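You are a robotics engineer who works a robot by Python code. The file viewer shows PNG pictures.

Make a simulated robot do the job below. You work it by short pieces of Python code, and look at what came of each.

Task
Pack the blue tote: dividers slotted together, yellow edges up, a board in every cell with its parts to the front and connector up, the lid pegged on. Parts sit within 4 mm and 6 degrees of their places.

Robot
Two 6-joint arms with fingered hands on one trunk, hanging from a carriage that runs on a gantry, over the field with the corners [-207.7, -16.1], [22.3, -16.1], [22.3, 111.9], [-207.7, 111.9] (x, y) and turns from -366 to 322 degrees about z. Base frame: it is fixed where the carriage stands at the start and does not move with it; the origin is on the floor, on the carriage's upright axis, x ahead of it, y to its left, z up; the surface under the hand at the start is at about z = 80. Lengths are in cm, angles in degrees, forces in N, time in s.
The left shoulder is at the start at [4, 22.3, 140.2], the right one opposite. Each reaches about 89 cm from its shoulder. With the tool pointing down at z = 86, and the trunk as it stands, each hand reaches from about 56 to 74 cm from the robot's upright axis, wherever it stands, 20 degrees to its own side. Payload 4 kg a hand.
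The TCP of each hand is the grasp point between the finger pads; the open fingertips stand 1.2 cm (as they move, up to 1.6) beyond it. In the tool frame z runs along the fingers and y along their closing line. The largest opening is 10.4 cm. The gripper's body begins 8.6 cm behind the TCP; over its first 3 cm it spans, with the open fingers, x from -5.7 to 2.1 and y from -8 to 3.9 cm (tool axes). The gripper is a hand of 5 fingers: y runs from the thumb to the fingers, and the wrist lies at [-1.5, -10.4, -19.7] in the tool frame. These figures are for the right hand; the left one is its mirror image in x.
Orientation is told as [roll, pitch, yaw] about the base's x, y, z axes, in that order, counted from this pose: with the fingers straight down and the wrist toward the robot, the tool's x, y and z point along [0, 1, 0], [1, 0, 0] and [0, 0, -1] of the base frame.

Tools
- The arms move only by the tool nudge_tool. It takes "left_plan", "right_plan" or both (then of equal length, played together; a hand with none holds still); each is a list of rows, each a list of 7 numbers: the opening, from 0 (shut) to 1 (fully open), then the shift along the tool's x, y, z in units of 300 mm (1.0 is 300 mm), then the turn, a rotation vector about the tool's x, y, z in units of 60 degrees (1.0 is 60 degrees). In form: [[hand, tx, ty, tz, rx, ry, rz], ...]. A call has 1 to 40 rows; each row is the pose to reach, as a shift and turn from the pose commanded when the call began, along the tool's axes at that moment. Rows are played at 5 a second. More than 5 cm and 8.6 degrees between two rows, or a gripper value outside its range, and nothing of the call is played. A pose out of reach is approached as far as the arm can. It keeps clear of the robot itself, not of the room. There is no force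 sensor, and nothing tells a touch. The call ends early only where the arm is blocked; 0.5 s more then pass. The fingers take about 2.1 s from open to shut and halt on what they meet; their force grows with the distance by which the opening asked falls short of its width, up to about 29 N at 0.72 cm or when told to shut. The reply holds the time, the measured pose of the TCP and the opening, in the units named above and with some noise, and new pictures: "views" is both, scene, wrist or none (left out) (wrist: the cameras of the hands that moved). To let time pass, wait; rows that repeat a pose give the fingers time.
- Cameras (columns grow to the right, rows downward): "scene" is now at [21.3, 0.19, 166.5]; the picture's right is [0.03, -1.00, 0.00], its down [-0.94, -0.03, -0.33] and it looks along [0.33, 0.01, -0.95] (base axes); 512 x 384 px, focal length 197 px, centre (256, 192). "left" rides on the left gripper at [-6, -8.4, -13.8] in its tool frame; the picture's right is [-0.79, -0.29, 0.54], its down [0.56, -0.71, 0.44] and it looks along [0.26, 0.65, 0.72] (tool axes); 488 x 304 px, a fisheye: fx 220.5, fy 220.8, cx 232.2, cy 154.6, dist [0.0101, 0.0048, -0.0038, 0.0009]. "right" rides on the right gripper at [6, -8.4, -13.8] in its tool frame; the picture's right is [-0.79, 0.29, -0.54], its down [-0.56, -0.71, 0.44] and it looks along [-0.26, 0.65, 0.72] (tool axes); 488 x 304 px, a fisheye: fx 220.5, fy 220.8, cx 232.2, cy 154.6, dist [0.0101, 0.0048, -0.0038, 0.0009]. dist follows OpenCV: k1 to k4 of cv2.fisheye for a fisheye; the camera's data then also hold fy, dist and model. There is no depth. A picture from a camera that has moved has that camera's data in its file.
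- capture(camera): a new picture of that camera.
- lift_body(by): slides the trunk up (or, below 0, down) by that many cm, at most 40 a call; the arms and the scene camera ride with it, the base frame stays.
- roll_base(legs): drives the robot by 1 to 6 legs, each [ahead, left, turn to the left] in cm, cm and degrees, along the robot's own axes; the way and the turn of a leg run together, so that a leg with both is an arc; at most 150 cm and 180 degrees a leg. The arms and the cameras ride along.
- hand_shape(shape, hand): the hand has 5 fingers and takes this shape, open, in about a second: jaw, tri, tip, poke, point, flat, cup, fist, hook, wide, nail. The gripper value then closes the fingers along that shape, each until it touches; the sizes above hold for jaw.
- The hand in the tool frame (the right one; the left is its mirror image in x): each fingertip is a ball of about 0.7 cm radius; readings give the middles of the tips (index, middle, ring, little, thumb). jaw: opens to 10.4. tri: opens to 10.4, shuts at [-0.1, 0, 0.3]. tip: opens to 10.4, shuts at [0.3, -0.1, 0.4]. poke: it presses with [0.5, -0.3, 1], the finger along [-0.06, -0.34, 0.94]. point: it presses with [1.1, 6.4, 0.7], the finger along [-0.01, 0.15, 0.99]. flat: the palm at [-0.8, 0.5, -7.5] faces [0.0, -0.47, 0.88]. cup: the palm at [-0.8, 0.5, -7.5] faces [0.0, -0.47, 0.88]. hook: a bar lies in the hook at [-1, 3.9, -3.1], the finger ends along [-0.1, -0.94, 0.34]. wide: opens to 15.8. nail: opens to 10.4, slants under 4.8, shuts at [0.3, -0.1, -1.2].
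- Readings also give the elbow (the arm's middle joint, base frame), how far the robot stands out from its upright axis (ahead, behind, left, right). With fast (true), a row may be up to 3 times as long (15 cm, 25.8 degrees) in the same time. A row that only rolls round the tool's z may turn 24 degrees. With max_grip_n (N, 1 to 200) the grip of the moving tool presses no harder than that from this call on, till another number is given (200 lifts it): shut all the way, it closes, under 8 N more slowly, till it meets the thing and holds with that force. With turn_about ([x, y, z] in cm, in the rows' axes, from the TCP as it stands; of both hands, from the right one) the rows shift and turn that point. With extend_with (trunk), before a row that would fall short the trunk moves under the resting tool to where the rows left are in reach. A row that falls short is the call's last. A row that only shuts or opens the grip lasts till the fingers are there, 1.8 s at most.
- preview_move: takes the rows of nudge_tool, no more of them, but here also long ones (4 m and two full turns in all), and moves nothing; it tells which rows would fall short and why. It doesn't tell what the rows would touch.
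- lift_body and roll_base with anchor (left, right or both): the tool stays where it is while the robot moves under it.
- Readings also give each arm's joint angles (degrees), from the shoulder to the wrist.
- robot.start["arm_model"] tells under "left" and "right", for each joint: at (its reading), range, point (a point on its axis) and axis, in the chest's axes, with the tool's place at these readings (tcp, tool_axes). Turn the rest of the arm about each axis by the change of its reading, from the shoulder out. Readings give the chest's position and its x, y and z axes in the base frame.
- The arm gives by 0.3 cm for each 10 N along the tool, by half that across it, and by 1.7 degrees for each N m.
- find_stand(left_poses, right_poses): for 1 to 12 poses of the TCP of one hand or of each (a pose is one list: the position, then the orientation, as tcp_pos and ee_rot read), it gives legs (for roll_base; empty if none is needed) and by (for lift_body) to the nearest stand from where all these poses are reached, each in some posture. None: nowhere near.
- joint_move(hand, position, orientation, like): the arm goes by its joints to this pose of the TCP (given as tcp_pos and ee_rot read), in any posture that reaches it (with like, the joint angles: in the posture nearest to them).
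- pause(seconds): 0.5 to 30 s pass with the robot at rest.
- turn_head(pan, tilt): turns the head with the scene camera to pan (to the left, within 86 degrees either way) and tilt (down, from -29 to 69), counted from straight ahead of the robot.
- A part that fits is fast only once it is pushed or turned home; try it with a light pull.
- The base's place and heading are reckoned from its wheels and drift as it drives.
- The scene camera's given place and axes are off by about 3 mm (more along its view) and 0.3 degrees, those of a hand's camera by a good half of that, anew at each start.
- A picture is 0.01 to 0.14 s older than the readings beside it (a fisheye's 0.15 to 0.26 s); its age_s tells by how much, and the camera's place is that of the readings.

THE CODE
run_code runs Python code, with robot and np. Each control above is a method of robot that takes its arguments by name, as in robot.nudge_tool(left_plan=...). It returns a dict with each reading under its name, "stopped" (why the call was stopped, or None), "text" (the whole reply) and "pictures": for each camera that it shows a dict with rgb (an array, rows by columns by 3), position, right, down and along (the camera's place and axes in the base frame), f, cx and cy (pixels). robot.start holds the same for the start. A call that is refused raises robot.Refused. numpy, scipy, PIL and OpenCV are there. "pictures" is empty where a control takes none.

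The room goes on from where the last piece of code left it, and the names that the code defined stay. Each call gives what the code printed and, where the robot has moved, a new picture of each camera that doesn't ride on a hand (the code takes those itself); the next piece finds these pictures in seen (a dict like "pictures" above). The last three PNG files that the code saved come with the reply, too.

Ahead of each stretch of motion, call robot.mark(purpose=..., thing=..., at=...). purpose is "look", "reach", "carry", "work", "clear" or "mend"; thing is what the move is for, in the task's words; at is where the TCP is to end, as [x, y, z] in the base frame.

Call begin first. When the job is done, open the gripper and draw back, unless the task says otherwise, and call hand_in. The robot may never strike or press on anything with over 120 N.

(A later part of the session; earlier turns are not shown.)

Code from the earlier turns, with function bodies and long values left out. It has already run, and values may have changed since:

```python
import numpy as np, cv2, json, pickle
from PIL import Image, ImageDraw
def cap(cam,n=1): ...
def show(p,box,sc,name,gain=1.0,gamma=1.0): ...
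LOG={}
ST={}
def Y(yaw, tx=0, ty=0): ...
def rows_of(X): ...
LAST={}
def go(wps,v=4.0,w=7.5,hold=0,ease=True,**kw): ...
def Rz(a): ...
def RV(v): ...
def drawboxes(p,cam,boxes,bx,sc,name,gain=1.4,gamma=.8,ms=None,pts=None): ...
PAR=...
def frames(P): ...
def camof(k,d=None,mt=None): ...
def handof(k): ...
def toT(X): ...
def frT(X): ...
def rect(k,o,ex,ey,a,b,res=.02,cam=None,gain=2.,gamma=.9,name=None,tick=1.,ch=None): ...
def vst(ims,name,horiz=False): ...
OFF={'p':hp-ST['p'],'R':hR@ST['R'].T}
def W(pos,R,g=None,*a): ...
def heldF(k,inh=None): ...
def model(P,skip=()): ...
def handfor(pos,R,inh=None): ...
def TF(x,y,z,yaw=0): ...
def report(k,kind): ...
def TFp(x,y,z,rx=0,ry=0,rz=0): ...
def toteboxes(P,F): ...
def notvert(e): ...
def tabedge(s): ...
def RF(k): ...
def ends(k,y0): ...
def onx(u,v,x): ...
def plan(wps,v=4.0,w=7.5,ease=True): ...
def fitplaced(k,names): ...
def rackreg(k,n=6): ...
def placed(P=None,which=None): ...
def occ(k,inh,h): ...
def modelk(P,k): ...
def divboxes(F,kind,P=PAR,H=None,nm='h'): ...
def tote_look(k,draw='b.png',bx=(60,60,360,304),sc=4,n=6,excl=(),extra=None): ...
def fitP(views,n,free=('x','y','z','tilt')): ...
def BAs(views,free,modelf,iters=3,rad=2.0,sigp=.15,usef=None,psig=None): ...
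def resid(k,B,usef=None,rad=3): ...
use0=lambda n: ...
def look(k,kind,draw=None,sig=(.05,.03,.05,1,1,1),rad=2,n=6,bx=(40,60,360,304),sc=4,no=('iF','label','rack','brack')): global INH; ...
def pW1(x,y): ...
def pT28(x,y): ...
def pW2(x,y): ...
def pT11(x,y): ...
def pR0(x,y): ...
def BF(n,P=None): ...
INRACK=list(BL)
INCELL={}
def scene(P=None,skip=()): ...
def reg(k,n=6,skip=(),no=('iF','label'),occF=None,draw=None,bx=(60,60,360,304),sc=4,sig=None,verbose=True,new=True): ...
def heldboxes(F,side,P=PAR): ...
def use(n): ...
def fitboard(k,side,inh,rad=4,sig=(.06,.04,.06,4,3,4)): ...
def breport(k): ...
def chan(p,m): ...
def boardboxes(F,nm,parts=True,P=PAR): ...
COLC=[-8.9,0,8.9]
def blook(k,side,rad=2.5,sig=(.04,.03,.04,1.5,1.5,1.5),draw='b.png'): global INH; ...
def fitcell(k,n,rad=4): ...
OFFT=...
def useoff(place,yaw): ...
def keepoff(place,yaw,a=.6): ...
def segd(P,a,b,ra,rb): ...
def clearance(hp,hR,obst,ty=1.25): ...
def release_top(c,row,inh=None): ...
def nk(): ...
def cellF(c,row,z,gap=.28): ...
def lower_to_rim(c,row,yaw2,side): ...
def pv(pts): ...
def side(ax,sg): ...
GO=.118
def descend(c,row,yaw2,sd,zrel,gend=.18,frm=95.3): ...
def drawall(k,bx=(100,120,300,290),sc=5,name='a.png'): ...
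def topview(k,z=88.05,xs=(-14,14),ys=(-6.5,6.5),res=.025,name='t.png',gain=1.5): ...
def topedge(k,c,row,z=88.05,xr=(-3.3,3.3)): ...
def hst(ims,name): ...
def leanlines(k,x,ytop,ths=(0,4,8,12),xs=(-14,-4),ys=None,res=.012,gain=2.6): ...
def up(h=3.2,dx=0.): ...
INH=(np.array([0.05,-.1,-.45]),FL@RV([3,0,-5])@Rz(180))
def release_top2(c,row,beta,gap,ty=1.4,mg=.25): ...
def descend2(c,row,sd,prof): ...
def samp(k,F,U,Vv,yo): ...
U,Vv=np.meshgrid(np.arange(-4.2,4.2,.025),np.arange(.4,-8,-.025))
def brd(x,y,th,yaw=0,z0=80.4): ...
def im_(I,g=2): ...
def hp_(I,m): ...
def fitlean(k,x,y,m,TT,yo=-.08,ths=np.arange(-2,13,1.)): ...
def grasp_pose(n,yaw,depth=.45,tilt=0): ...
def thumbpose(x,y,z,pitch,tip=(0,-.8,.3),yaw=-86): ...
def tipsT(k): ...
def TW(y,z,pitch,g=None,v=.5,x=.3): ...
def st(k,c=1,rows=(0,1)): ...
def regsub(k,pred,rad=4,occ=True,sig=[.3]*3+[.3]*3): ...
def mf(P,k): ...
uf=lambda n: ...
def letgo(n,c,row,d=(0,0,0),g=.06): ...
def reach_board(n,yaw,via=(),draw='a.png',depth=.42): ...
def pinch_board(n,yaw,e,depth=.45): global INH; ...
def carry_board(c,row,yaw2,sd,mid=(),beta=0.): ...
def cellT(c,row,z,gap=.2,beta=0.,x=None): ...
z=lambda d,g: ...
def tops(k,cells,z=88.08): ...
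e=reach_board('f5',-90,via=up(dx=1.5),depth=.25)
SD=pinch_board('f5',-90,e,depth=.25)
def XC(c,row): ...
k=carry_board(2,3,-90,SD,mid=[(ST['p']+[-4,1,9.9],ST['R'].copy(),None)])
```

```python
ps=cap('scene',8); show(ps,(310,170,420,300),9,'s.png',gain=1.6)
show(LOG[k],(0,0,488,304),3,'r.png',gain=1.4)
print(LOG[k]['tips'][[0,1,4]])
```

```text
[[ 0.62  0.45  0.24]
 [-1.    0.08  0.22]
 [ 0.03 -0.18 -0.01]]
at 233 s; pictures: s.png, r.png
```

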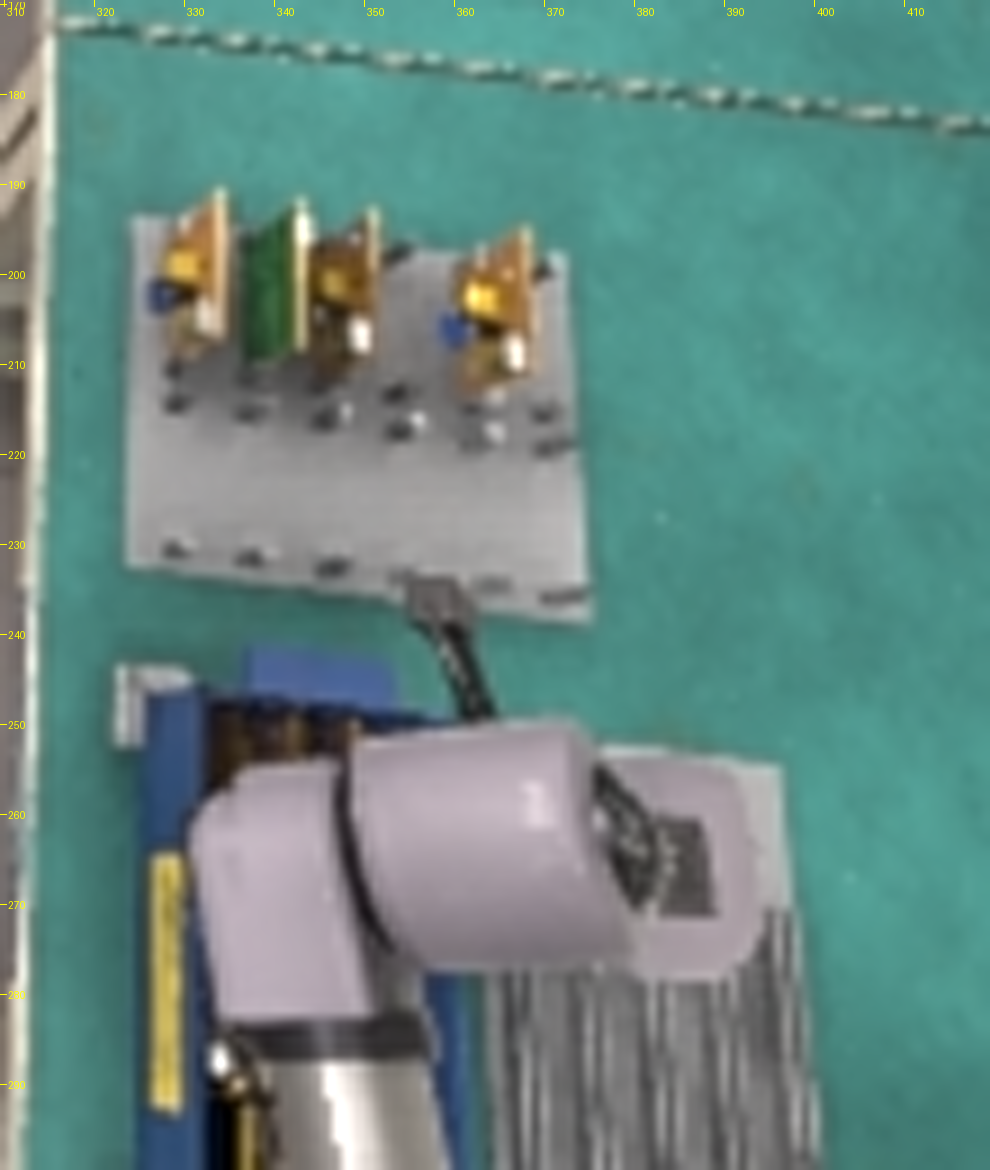

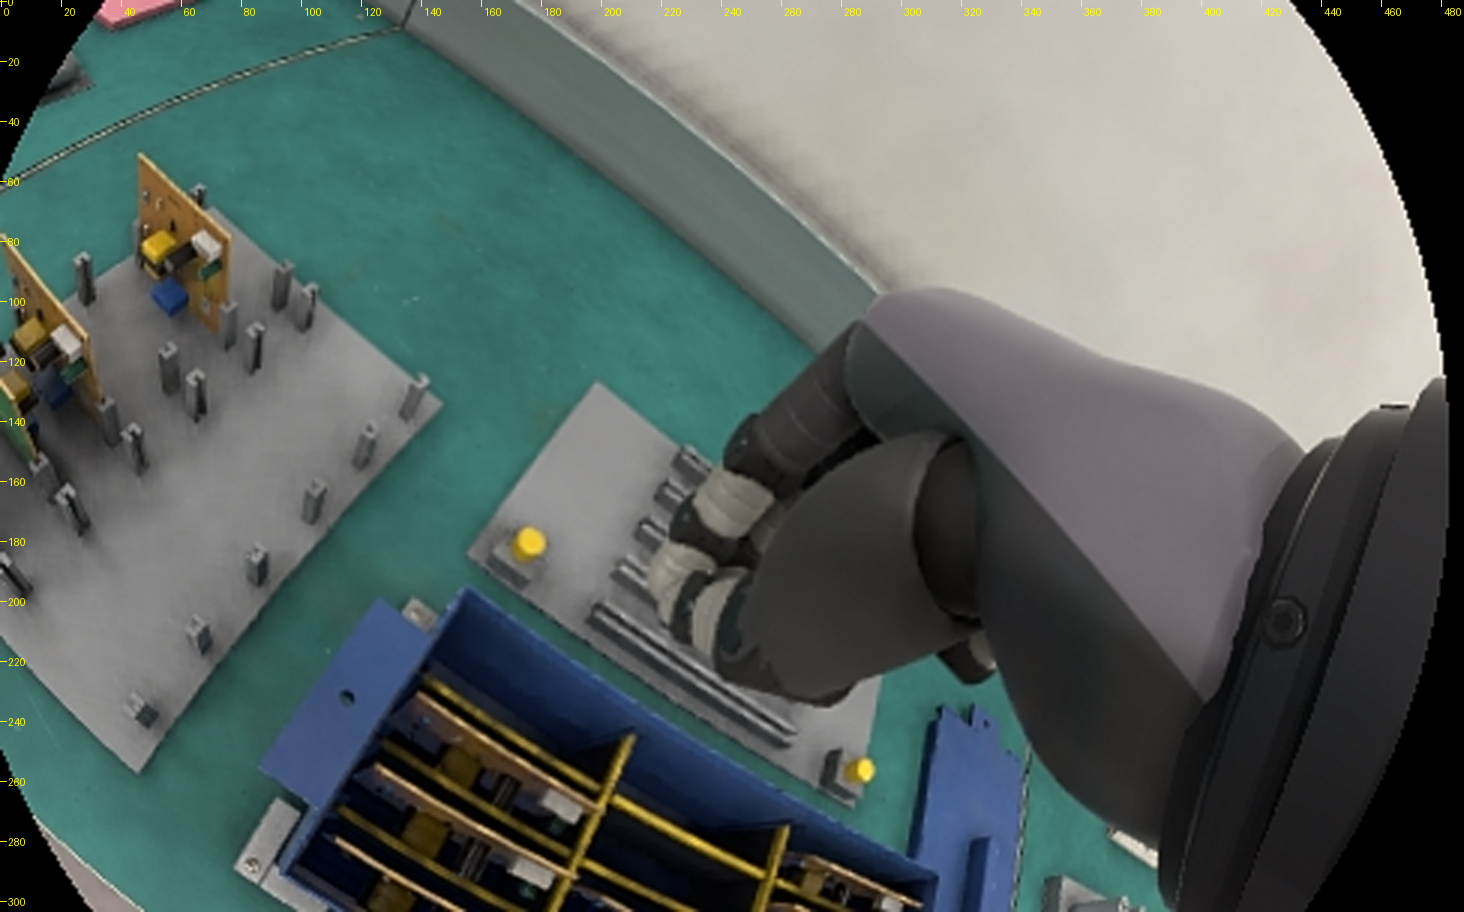

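```python
INRACK.append('f5')
k=nk(); reg(k,draw='a.png',bx=(0,30,160,190),sc=7)
for kk in('B43','B47','B48','B49','B50','B51'): print(kk,(LOG[kk]['tcp'][0]-LOG[kk]['cmd'][0]).round(2),(handof(kk)[0]-LOG[kk]['cmd'][0]).round(2),LOG[kk]['tips'][[0,1,4]].tolist())
```

```text
B52 n 439 med 0.14 hand [48.06 -5.22 97.23] [ -0.32  -3.21 -85.21] | minus cmd [ 0.25 -0.2   0.14] [-0.42 -0.08 -0.22]
B43 [-0.19 -0.33  0.16] [-0.   -0.25  0.07] [[0.62, 1.28, 0.4], [-1.04, 1.25, 0.44], [0.03, -1.32, 0.17]]
B47 [-0.03 -0.28 -0.12] [-0.12 -0.25  0.04] [[0.71, 1.34, 0.35], [-0.97, 1.28, 0.35], [-0.01, -1.45, 0.27]]
B48 [-0.14 -0.24 -0.01] [ 0.04 -0.17  0.05] [[0.61, 0.66, 0.44], [-0.98, 0.55, 0.31], [0.03, -0.49, 0.28]]
B49 [ 0.03 -0.36 -0.22] [ 0.2  -0.33 -0.19] [[0.61, 0.66, 0.44], [-0.98, 0.55, 0.31], [0.02, -0.47, 0.32]]
B50 [ 0.2  -0.35  0.12] [ 0.01 -0.31  0.2 ] [[0.71, 1.23, 0.37], [-1.02, 1.22, 0.36], [0.03, -1.41, 0.34]]
B51 [ 0.11 -0.13  0.07] [ 0.25 -0.2   0.15] [[0.62, 0.45, 0.24], [-1.0, 0.08, 0.22], [0.03, -0.18, -0.01]]
at 233 s; pictures: a.png
```

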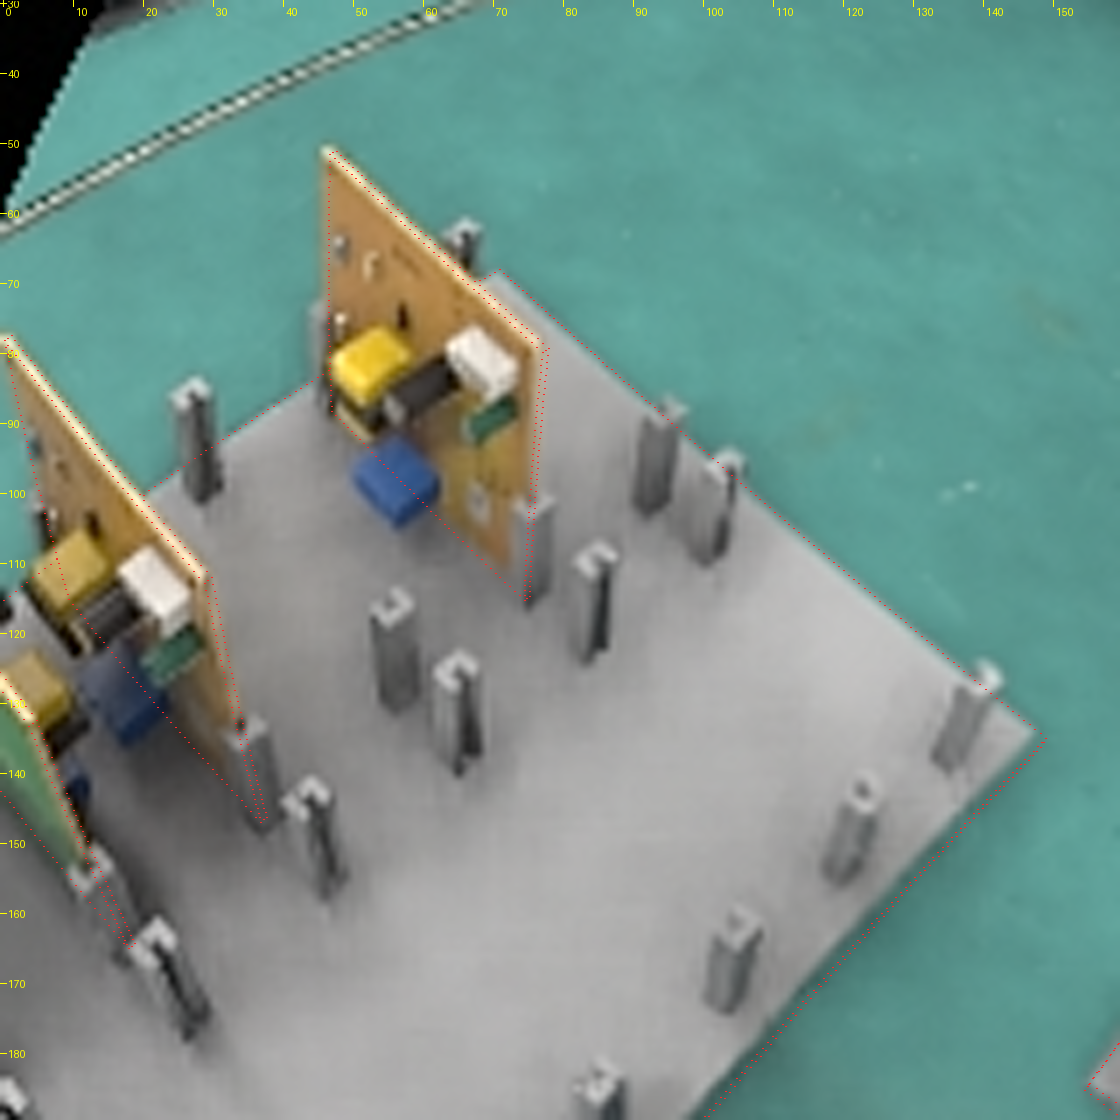

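```python
OFFT['rack',-90]=np.array([0.05,-.28,.08])
_mark=robot.mark
e=reach_board('f5',-90,via=[(ST['p']+[4,-1,-.3],ST['R'].copy(),GO)],depth=.45)
```

```text
t 236.2 rows 12 stopped None | at [ 73.86 -11.57  87.71] [  0.23   0.05 -87.21] err [ 0.01 -0.32 -0.01] [-0.27 -0.33 -0.02] gap 1.13 chest 150.05
B53 n 55 med 0.09 hand [ 73.67 -11.46  87.61] [ -0.03  -0.13 -87.2 ] | minus cmd [-0.18 -0.21 -0.11] [-0.47 -0.08 -0.01]
board top in hand [ 0.23  0.   -0.64]
at 236 s; pictures: scene, a.png
```

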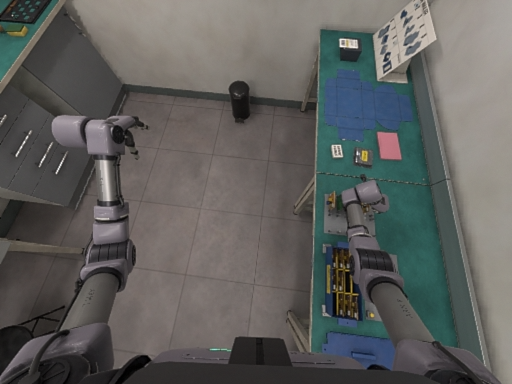

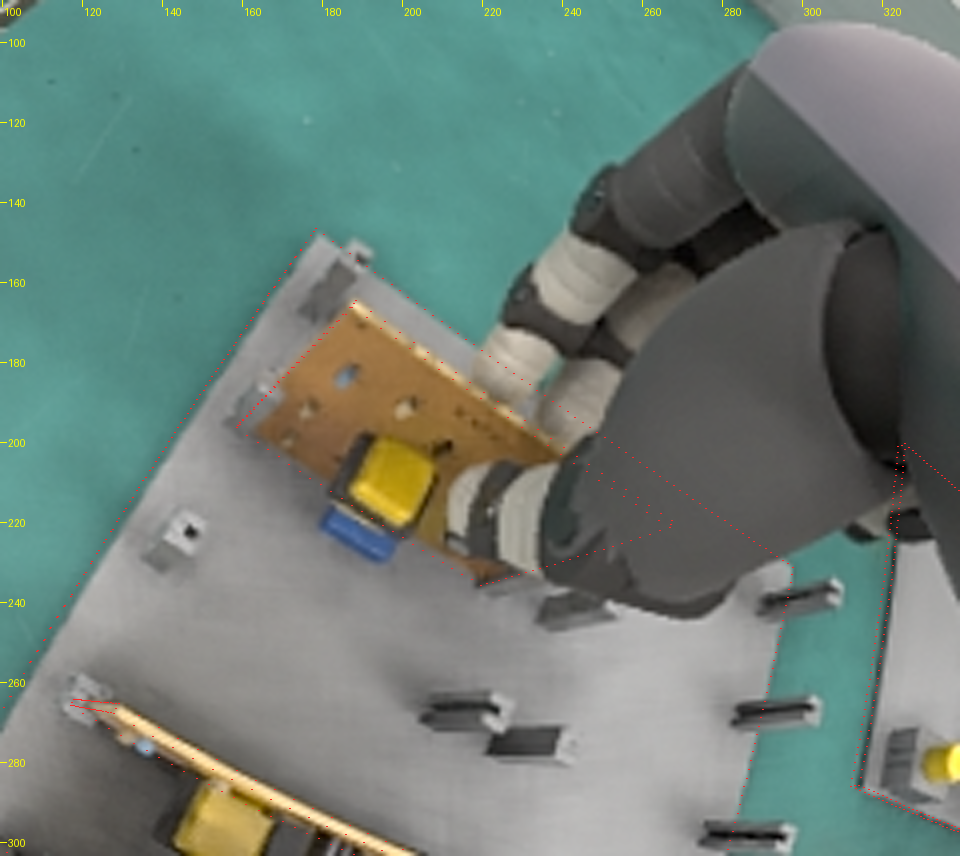

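```python
e[0]=.1
SD=pinch_board('f5',-90,e,depth=.44); t_=np.array(LAST['r']['right_fingertips'])[[0,1,4]]; print(t_)
assert t_[1,1]-t_[2,1]>.7
k=carry_board(2,3,-90,SD,mid=[(ST['p']+[-4,1,9.9],ST['R'].copy(),None)])
```

```text
t 237.2 rows 3 stopped None | at [ 73.68 -11.67  87.81] [  0.2    0.08 -87.27] err [-0.24 -0.35 -0.11] [-0.25 -0.3  -0.09] gap 0.0 chest 150.05
[[ 0.64  0.66  0.42]
 [-1.03  0.58  0.46]
 [-0.02 -0.54  0.28]]
t 240.3 rows 15 stopped None | at [47.7  -5.17 96.82] [  0.08  -3.09 -84.93] err [-0.08 -0.13 -0.08] [-0.27 -0.47  0.07] gap 0.0 chest 150.05
B54 n 412 med 0.14 hand [47.77 -5.09 96.93] [ -0.12  -3.31 -85.  ] | minus cmd [-0.   -0.06  0.03] [-0.5  -0.29 -0.01]
held: n 42 med 0.16 d [ 0.14 -0.04  0.03 -1.45  0.07  1.2 ] +- [0.02 0.03 0.04 0.22 0.39 0.36]
top [ 9.01 -4.84 97.4 ]  bot+ [12.88 -4.96 89.75]  bot- [ 5.14 -5.14 89.75]  rot [-1.56  0.05  1.32]
inh [ 0.25 -0.05 -0.47] [ 1.75  0.15 -3.69]
at 240 s; pictures: scene, b.png
```

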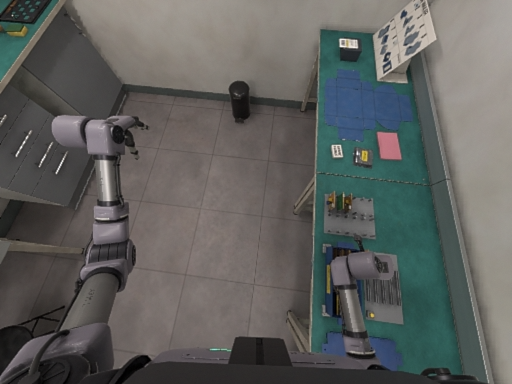

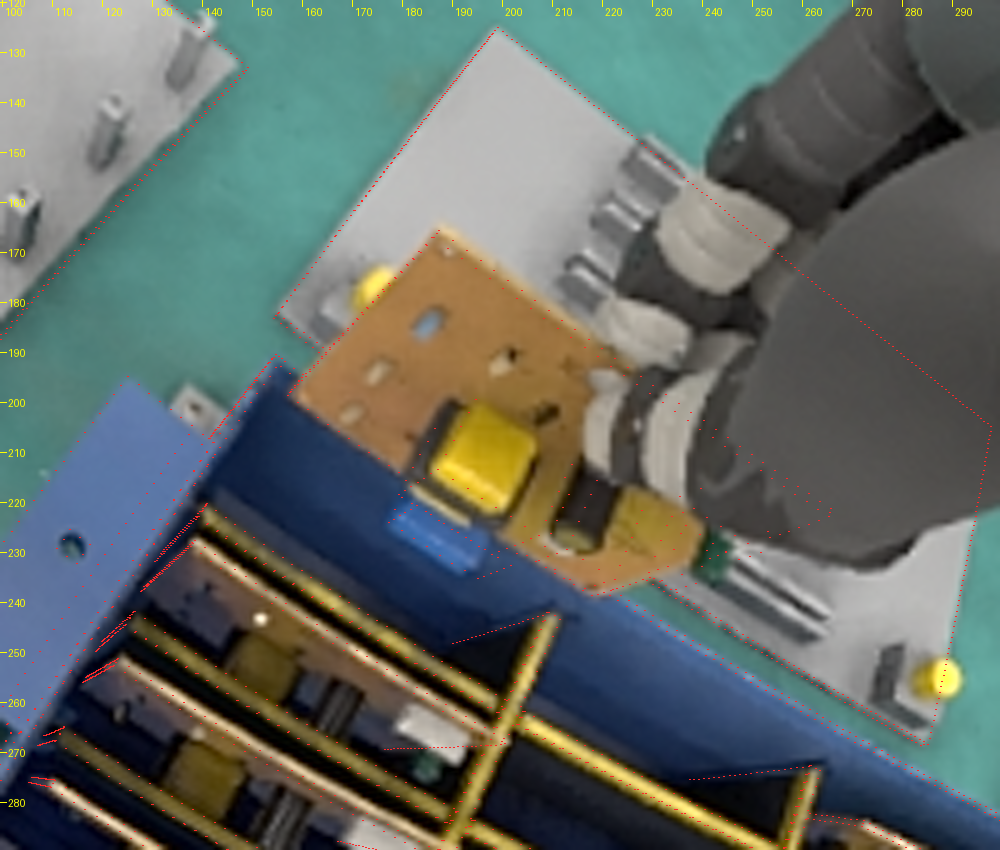

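```python
def virt(x,ytop,z,beta): p,R=TF(x,ytop,z); return p,R@RV([beta,0,0])
def lowest(x,ytop,beta,ty=1.35,mg=.12):
    ob=[frT([x,s*y,88.7]) for s in(1,-1) for y in(5.8,5.97)]
    for z in np.arange(88.1,92,.05):
        hp,hR=handfor(*virt(x,ytop,z,beta))
        if min(clearance(hp+[0,0,d],hR,ob,ty=t) for d in(0,.5,1) for t in(.6,1.,ty))>mg: return float(z)
zr=lowest(9.,-4.8,8); print(zr,lowest(9.,-4.8,0),lowest(9,-4.8,8,ty=1.))
keepoff('tote',-90,.35); useoff('tote',-90); print(OFF['p'])
def descend3(prof,sd):
    robot.mark(purpose='carry',thing='board',at=list(map(float,handfor(*virt(*prof[-1][:4]))[0])))
    wps=[W(*handfor(*virt(*q[:4])),None,q[4]) for q in prof]
    rr=robot.preview_move(right_plan=rows_of(plan(wps,w=3.5,ease=False))); assert rr['text'].startswith('every row'),rr['text']
    r=go(wps,w=3.5,hold=2,ease=False); assert not r['stopped']
    k=nk(); reg(k,occF=heldF); breport(k); print(tipsT(k).round(2).tolist())
    B={a:b for a,b in scene().items() if a[:4]!='ribs' and a[0]!='p'}; B.update(heldboxes(heldF(k),sd)); drawboxes(LOG[k],camof(k),B,(100,120,300,290),5,'b.png',gain=1.6)
    return k
k=descend3([(9.,-4.92,96.5,0,.65),(9.,-4.93,94.4,0,.9),(9.,-5.05,92,0,1.),(9.,-5.07,90.75,.5,.9),(9.,-4.8,zr,8,.5)],SD)
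```

```text
90.49999999999986 90.34999999999987 90.49999999999986
[ 0.08 -0.15 -0.08]
t 243.0 rows 12 stopped None | at [47.61 -5.03 90.04] [  0.52   6.62 -86.31] err [-0.06 -0.21 -0.07] [-0.04 -0.21 -0.08] gap 0.0 chest 150.05
B55 n 430 med 0.13 hand [47.76 -4.97 90.13] [  0.33   5.96 -86.25] | minus cmd [ 0.09 -0.15  0.03] [-0.71 -0.07  0.  ]
top [ 9.01 -4.8  90.61]  bot+ [12.85 -3.76 83.01]  bot- [ 5.11 -3.78 83.04]  rot [7.72 0.21 0.09]
[[9.34, -5.31, 89.73], [7.8, -5.34, 89.76], [8.7, -4.25, 89.91]]
at 243 s; pictures: scene, b.png
```

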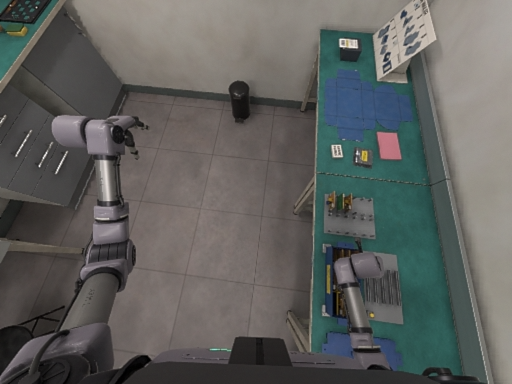

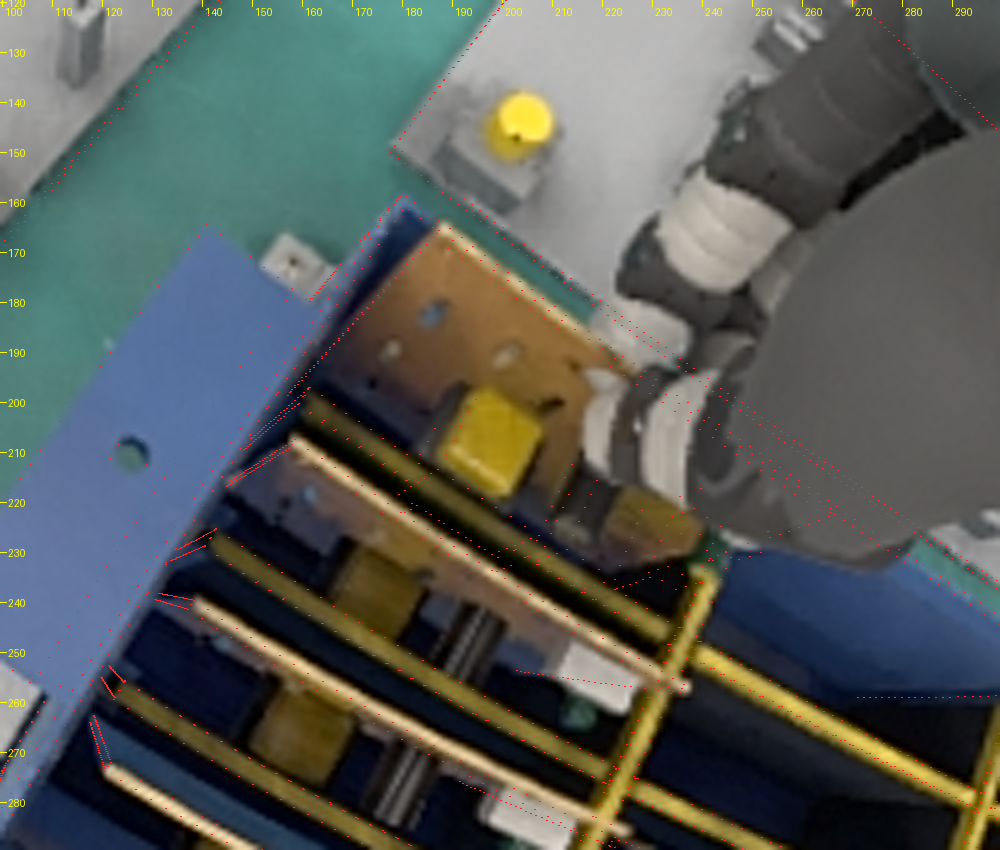

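```python
r=go([(ST['p']+[0,-.03,-.28],ST['R'],None)],hold=1,ease=False)
letgo('f5',2,3,g=GO); robot.pause(seconds=.5)
k=nk(); reg(k); print(tipsT(k).round(2).tolist())
tops(k,[(2,0),(2,1),(2,2),(2,3),(0,3)]); print(np.round(topedge(k,2,3,z=88.08).T,2)); topview(k,z=88.08,xs=(2,14),res=.012,ys=(-6.5,2.5))
```

```text
t 243.6 rows 2 stopped None | at [47.69 -5.06 89.66] [  0.57   6.48 -86.24] err [ 0.01 -0.21 -0.16] [-0.17 -0.27 -0.01] gap 0.0 chest 150.05
t 245.1 None gap 1.45
B56 n 484 med 0.14 hand [47.74 -4.96 89.79] [  0.33   6.34 -86.21] | minus cmd [ 0.06 -0.12 -0.04] [-0.34 -0.05  0.04]
[[9.6, -6.49, 89.19], [7.82, -6.04, 89.28], [8.7, -3.37, 89.65]]
[(2, 0, 10, 3.98, 'lean 0.2'), (2, 1, 14, 1.11, 'lean -0.2'), (2, 2, 13, -1.7, 'lean 1.4'), (2, 3, 6, -4.27, 'lean 6.9'), (0, 3, 16, -4.11, 'lean 9.4')] camera [ 14.2   2.3 104.5]
[[0.9  1.3  1.7  2.1  2.5  2.9 ]
 [0.6  0.6  0.58 0.58 0.56 0.54]]
at 246 s; pictures: scene, t.png
```

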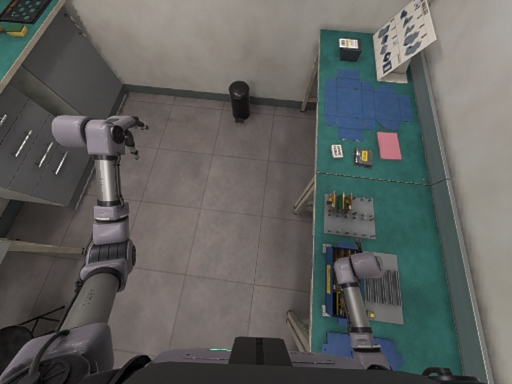

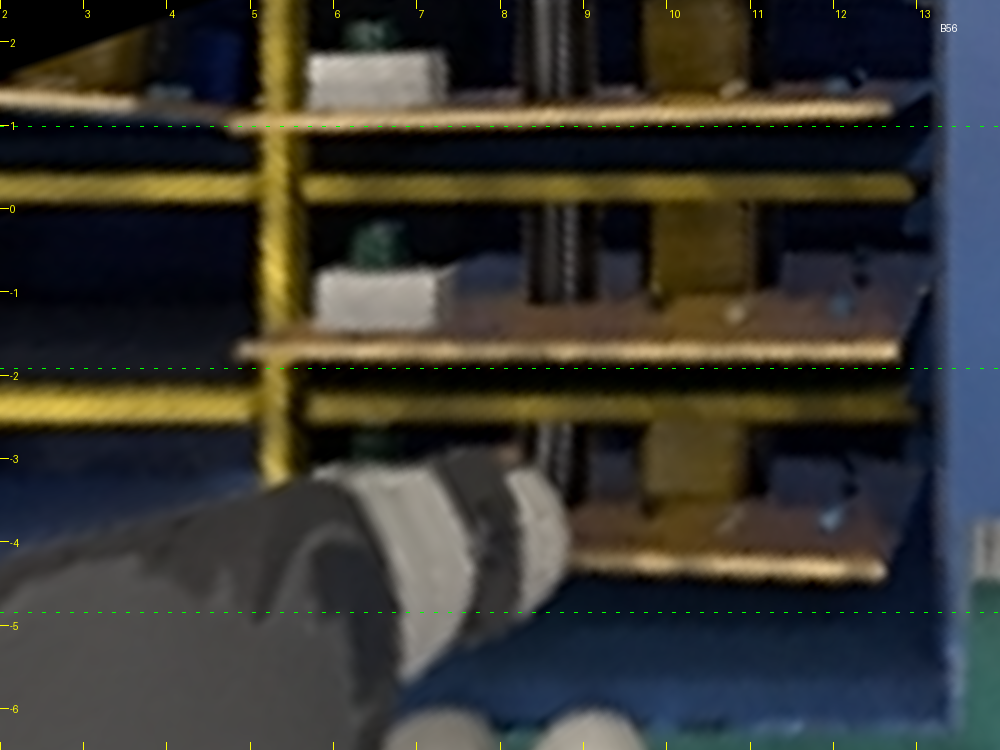

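```python
def sim(b0,beta,h,e=.4,mu=.5,tc=.01,w0=0.,imp=1.,T=.6,dt=.002,rib=False):
    # y forward, z up, origin: upright-touching plate line on the floor; th>0 leans forward
    hc=3.6; I=4.9
    pts=np.array([[-.08,0],[.08,0],[1.68,3.05],[1.68,4.0],[1.45,.85],[-.08,7.65]])-[e,hc]
    th=-np.radians(beta); rot=lambda t:np.array([[np.cos(t),np.sin(t)],[-np.sin(t),np.cos(t)]])
    q=np.array([b0,h])+rot(th)@[e,hc]; v=np.array([0,0,w0]); v[0]=-w0*(7-hc); Mi=np.array([1,1,1/I])
    for s in range(int(T/dt)):
        r=pts@rot(th).T; P=q+r; C=[]
        for i in(0,1):
            if P[i,1]<0: C.append((r[i],np.array([0,1.]),P[i,1]))
        for i in(2,3,4):
            if P[i,0]>1.68 and P[i,1]<6.1: C.append((r[i],np.array([-1.,0]),1.68-P[i,0]))
        for i in(0,5):
            if P[i,0]<-.94 and P[i,1]<7.7: C.append((r[i],np.array([1.,0]),P[i,0]+.94))
        a=np.array([0,-981.,0])
        if C:
            J=[];ar=[]
            for rr,n,d in C:
                Jp=np.array([[1,0,rr[1]],[0,1,-rr[0]]]); t=np.array([n[1],-n[0]])
                for sg in(1,-1): j=(n+sg*mu*t)@Jp; J.append(j); ar.append(-2/(.95*tc)*(j@v)-d/(.95*tc*tc))
            J=np.array(J); A=(J*Mi)@J.T+np.eye(len(J))*(.05/.95)*2*mu*mu*(1+mu*mu)/imp; b=J@a-np.array(ar); f=np.zeros(len(J))
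            for it in range(25):
                for i in range(len(J)): f[i]=max(0,f[i]-(A[i]@f+b[i])/A[i,i])
            a=a+Mi*(J.T@f)
        v=v+a*dt; q=q+v[:2]*dt; th+=v[2]*dt
    return round(float(np.degrees(th)),1)
for mu,tc,e in((.3,.005,.4),(.5,.005,.4),(.5,.02,.4),(.8,.01,.4),(.3,.005,.6),(.5,.01,.6),(.2,.005,.4)):
    print(mu,tc,e,'n4',sim(-.33,-.4,2.1,e,mu,tc),'f5',sim(0,.5,2.15,e,mu,tc),'n6',sim(.11,2.2,2.1,e,mu,tc),'n2',sim(-.25,0,.3,e,mu,tc),'| b5',sim(.25,5,2.2,e,mu,tc),'b6.5',sim(.33,6.5,2.2,e,mu,tc),'| w0=1:',[sim(b,be,2.1,e,mu,tc,w0=1.) for b,be in((-.33,0),(0,.5),(.11,2.2),(.33,6.5))])
```

```text
0.3 0.005 0.4 n4 5.5 f5 0.6 n6 0.5 n2 4.1 | b5 -4.3 b6.5 -6.0 | w0=1: [13.1, 7.9, 5.8, 2.3]
0.5 0.005 0.4 n4 5.3 f5 0.3 n6 0.2 n2 3.9 | b5 -4.5 b6.5 -5.9 | w0=1: [13.1, 7.5, 5.7, 2.2]
0.5 0.02 0.4 n4 5.7 f5 0.2 n6 -1.7 n2 4.2 | b5 -4.2 b6.5 -5.6 | w0=1: [13.1, 10.0, 7.1, 3.1]
0.8 0.01 0.4 n4 5.4 f5 0.2 n6 -1.7 n2 4.1 | b5 -4.3 b6.5 -5.8 | w0=1: [13.1, 7.8, 6.0, 2.6]
0.3 0.005 0.6 n4 7.0 f5 1.1 n6 0.5 n2 4.3 | b5 -3.1 b6.5 -4.9 | w0=1: [13.1, 13.1, 6.8, 2.6]
0.5 0.01 0.6 n4 5.9 f5 0.4 n6 -1.2 n2 4.1 | b5 -4.2 b6.5 -5.4 | w0=1: [13.1, 9.9, 6.8, 2.6]
0.2 0.005 0.4 n4 13.1 f5 1.1 n6 1.0 n2 4.4 | b5 -4.2 b6.5 -5.9 | w0=1: [13.1, 13.1, 13.1, 2.5]
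at 246 s; pictures: none, as the robot has not moved
```

```python
INCELL['f5']=(np.array([8.68,-4.25,88.03]),Rz(-1.8)@RV([-6.5,0,0]))
def HP(x,y,z,pitch=0.,yaw=-86.): return frT([x,y,z]),RV([pitch,0,0])@Y(yaw)
robot.mark(purpose='mend',thing='board',at=list(map(float,frT([8.7,-5.6,87.45]))))
print(OFF['p'])
r=go([W(*HP(8.7,-5.15,90.,1),.19,.5),W(*HP(8.7,-5.2,89.0,-1),None,.6)],w=4,hold=2,ease=False)
k=nk(); reg(k); print(LOG[k]['tips'][[0,1,4]].tolist(),tipsT(k).round(2).tolist()); drawall(k)
```

```text
[ 0.06 -0.12 -0.04]
t 246.7 rows 5 stopped None | at [47.67 -5.47 89.03] [  0.33  -0.86 -86.09] err [ 0.03 -0.24 -0.  ] [-0.17 -0.43 -0.05] gap 2.03 chest 150.05
B57 n 434 med 0.17 hand [47.77 -5.36 89.03] [  0.13  -1.11 -85.97] | minus cmd [ 0.13 -0.12 -0.  ] [-0.44 -0.25  0.07]
[[0.77, 1.68, 0.43], [-0.92, 1.78, 0.41], [0.01, -1.83, 0.27]] [[9.65, -6.84, 88.64], [7.97, -7.06, 88.66], [8.64, -3.39, 88.73]]
at 247 s; pictures: scene, a.png
```

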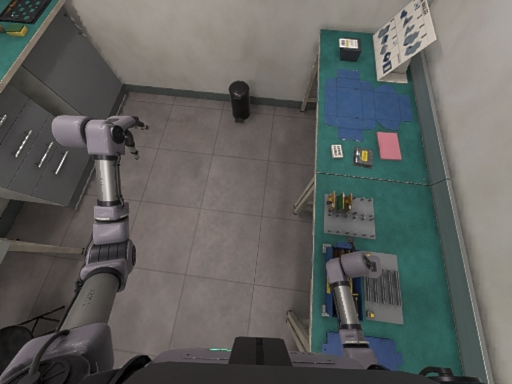

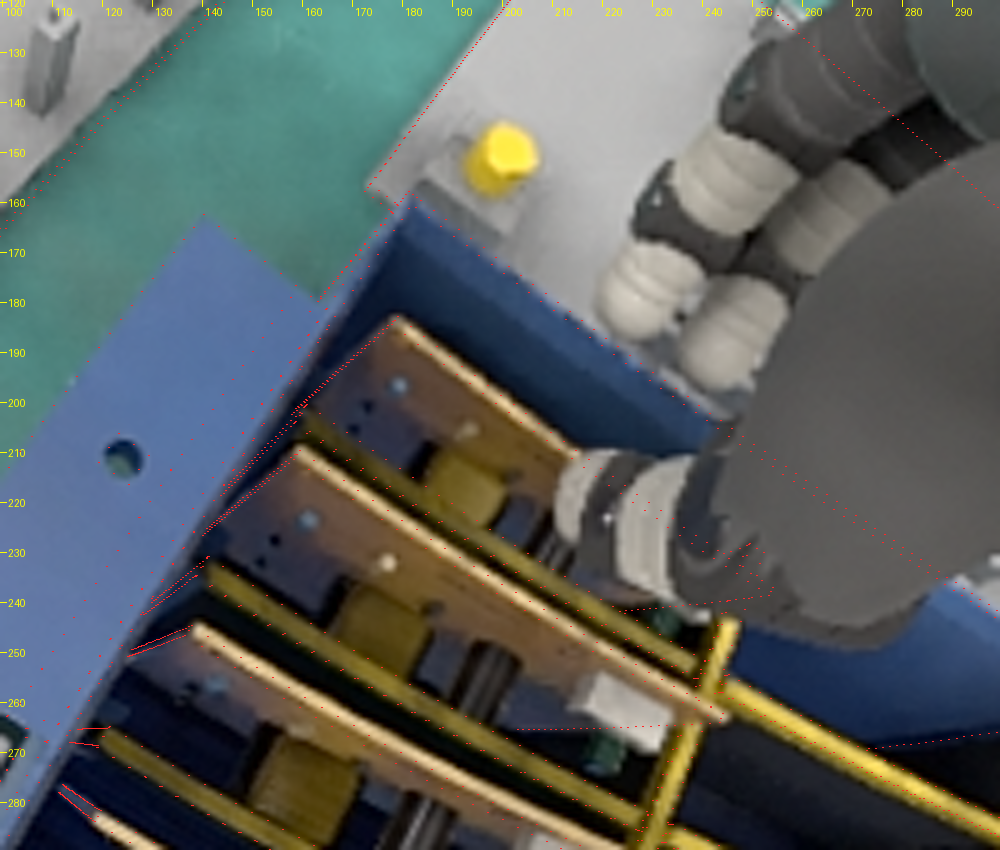

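```python
tops(k,[(2,1),(2,2),(2,3)]); print(np.round(topedge(k,2,3,z=88.08,xr=(0,3.8)).T,2))
# tan-side template match
Ut,Vt=U,Vv
for kk,inh in(('B54',INH),):
    TT=samp(kk,heldF(kk,inh),Ut,Vt,.2)
m=(Ut>2.2)&(Ut<3.6)&(Vt<-.8)&(Vt>-6.3)
ims=[im_(TT,1.6)]+[im_(samp(k,brd(8.68,-4.30,th),Ut,Vt,.2),3) for th in(4,6,8)]+[im_(samp(k,brd(8.8,-1.71,1.2),Ut,Vt,.2),3)]
im=hst([i.crop((190,0,336,336)).resize((292,672)) for i in ims],'t.png'); d=ImageDraw.Draw(im)
for v in(-2,-4,-6): d.line([0,(.4-v)/.025*2,im.width,(.4-v)/.025*2],fill=(0,255,0))
im.save('t.png')
```

```text
[(2, 1, 13, 1.1, 'lean -0.4'), (2, 2, 13, -1.74, 'lean 0.8'), (2, 3, 8, -4.28, 'lean 6.8')] camera [ 14.2   3.8 102.7]
[[0.2  0.6  1.   1.4  1.8  2.2  2.6  3.   3.4 ]
 [0.62 0.6  0.6  0.58 0.56 0.54 0.54 0.52 0.5 ]]
at 247 s; pictures: t.png
```

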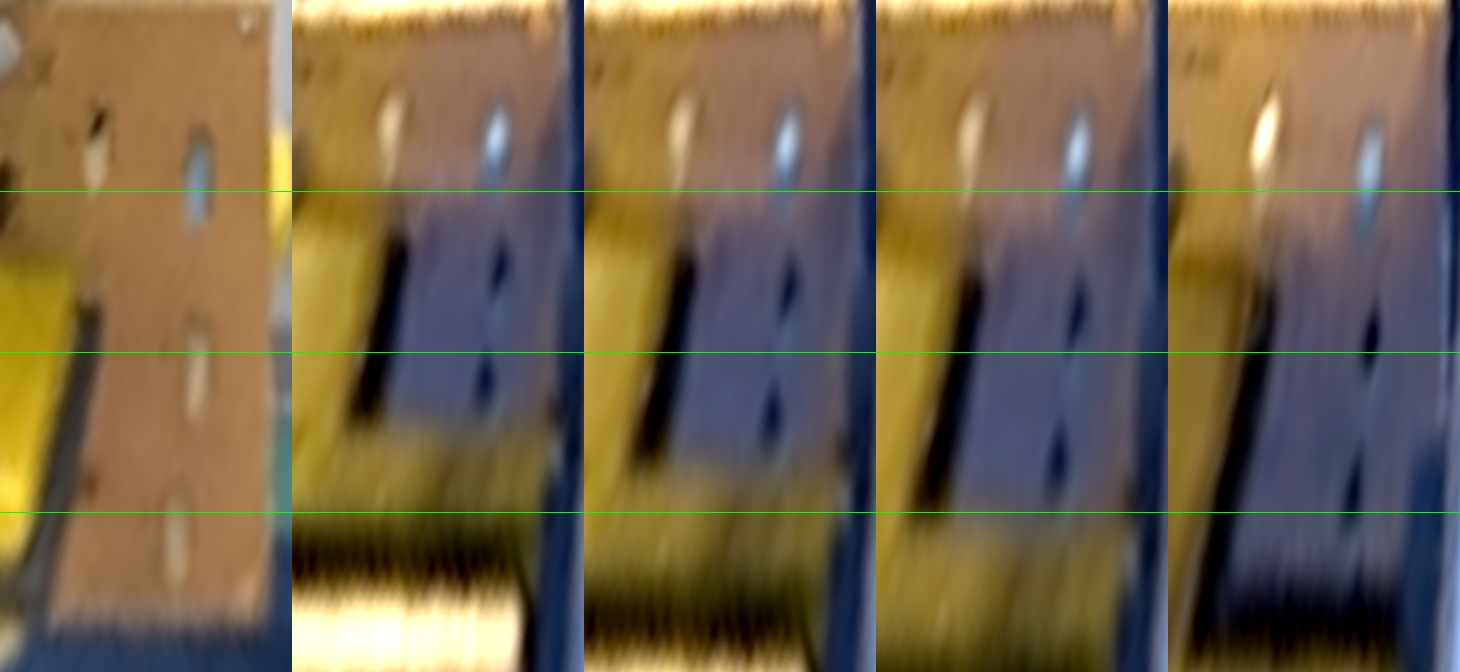

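```python
r=go([W(*HP(8.7,-5.25,88.25,-1,-87.5),None,.6),W(*HP(8.7,-5.6,87.47,-1,-88),None,.5)],w=4,hold=0,ease=False)
r=go([(ST['p'].copy(),ST['R'],0.)],hold=2,max_grip_n=2)
k=nk(); reg(k); print(LOG[k]['tips'][[0,1,4]].tolist(),tipsT(k).round(2).tolist()); drawall(k)
```

```text
t 247.7 rows 3 stopped None | at [47.55 -5.91 87.36] [  0.31  -0.9  -88.07] err [-0.03 -0.28 -0.11] [-0.32 -0.59  0.01] gap 2.03 chest 150.05
t 249.1 rows 3 stopped None | at [47.54 -6.   87.41] [  0.23  -0.96 -88.06] err [-0.04 -0.37 -0.06] [-0.39 -0.52  0.01] gap 0.23 chest 150.05
B58 n 459 med 0.22 hand [47.66 -5.89 87.42] [  0.15  -1.17 -88.01] | minus cmd [ 0.08 -0.26 -0.05] [-0.6  -0.44  0.07]
[[0.56, 0.82, 0.43], [-0.97, 0.72, 0.37], [0.0, -1.17, 0.25]] [[9.24, -6.55, 87.01], [7.71, -6.5, 87.07], [8.61, -4.58, 87.15]]
at 249 s; pictures: scene, a.png
```

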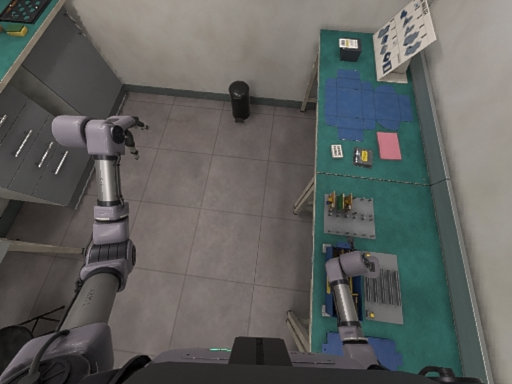

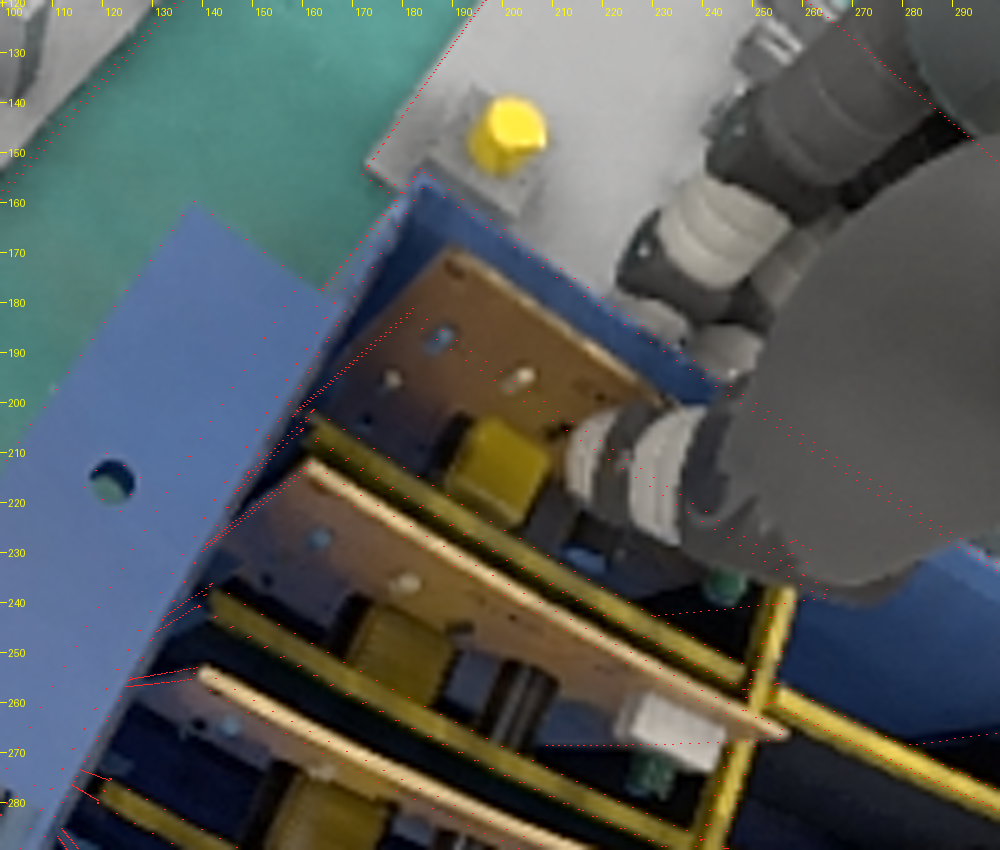

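```python
def chk(k):
    reg(k); print(LOG[k]['tips'][[0,1,4]].tolist(),tipsT(k).round(2).tolist(),'gap',LOG[k]['gap'])
    for nm,pred in(('tote',lambda n:n in('tF','tB','tR','tL','tabR','tabL','iR','iL','oR','oL') or n[0]=='y'),('racks',lambda n:n in('rack','brack'))):
        print(nm,end=' '); regsub(k,pred,occ=False,sig=[.2]*3+[.15]*3)
    drawall(k)
r=go([(ST['p']+[0,0,1.05],ST['R'],None,.35)],hold=2,ease=False)
k=nk(); chk(k)
```

```text
t 250.2 rows 5 stopped None | at [47.62 -6.1  88.43] [  0.28  -0.92 -87.99] err [ 0.04 -0.48 -0.1 ] [-0.35 -0.56  0.09] gap 0.24 chest 150.05
B59 n 445 med 0.20 hand [47.66 -5.91 88.3 ] [  0.16  -1.14 -88.03] | minus cmd [ 0.08 -0.28 -0.22] [-0.57 -0.45  0.04]
[[0.56, 0.82, 0.43], [-0.97, 0.86, 0.45], [0.02, -0.99, 0.26]] [[9.24, -6.57, 87.89], [7.71, -6.66, 87.87], [8.64, -4.77, 88.03]] gap 0.24
tote B59 n 379 med 0.20 hand [47.67 -5.91 88.3 ] [  0.22  -0.93 -87.96] | minus cmd [ 0.09 -0.29 -0.23] [-0.35 -0.5   0.12]
racks B59 n 65 med 0.05 hand [47.58 -5.95 88.38] [  0.13  -0.84 -88.12] | minus cmd [-0.   -0.32 -0.14] [-0.27 -0.41 -0.05]
at 250 s; pictures: scene, a.png
```

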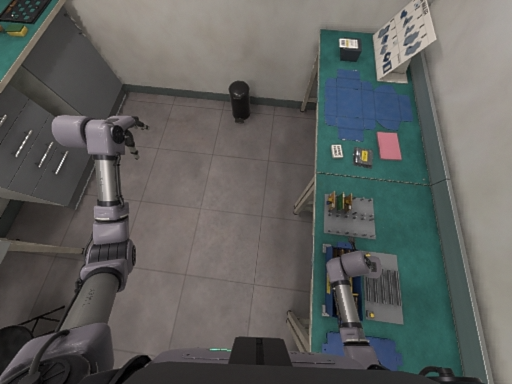

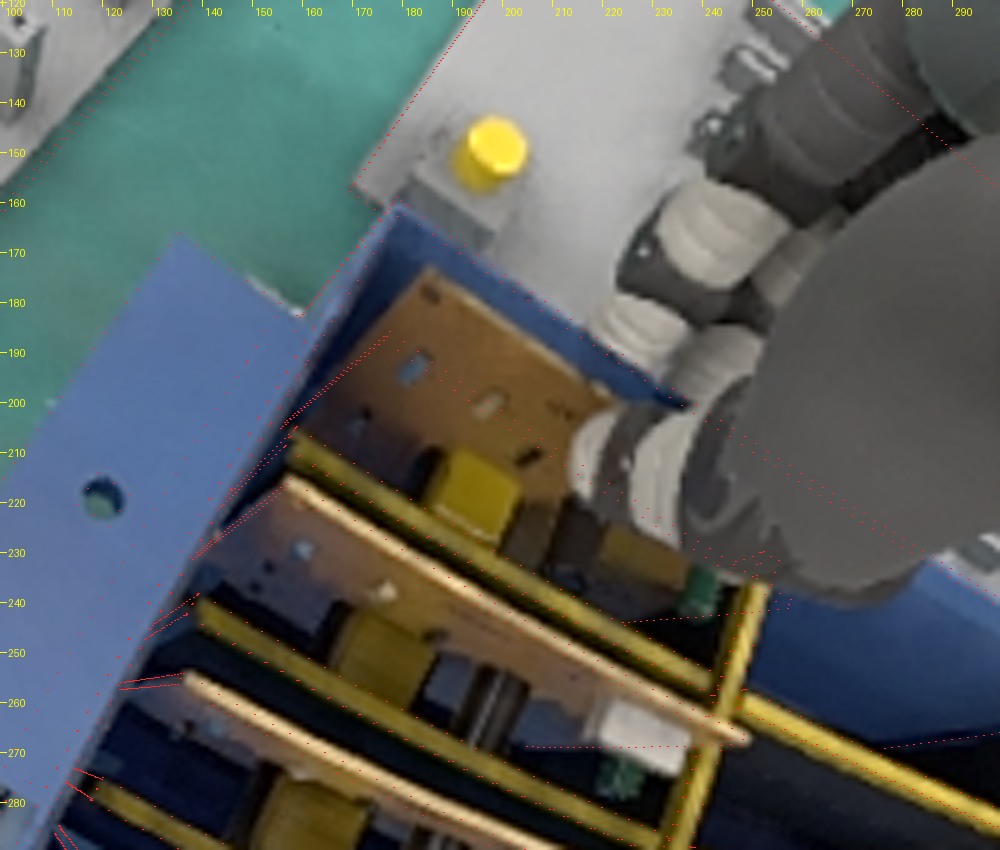

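```python
FT=frames(PAR)[0]
ims=[rect(q,frT([0,0,88.02]),FT[1][:,0],FT[1][:,1],(3.5,14),(-6.6,-1.2),res=.011,gain=2.2,tick=.5)[0] for q in('B57','B58','B59')]
vst(ims,'t.png'); print([toT(camof(q)['position']).round(2) for q in('B57','B58','B59')])
```

```text
[array([ 14.17,   3.81, 102.68]), array([ 14.37,   3.09, 101.07]), array([ 14.37,   3.06, 101.95])]
at 250 s; pictures: t.png
```

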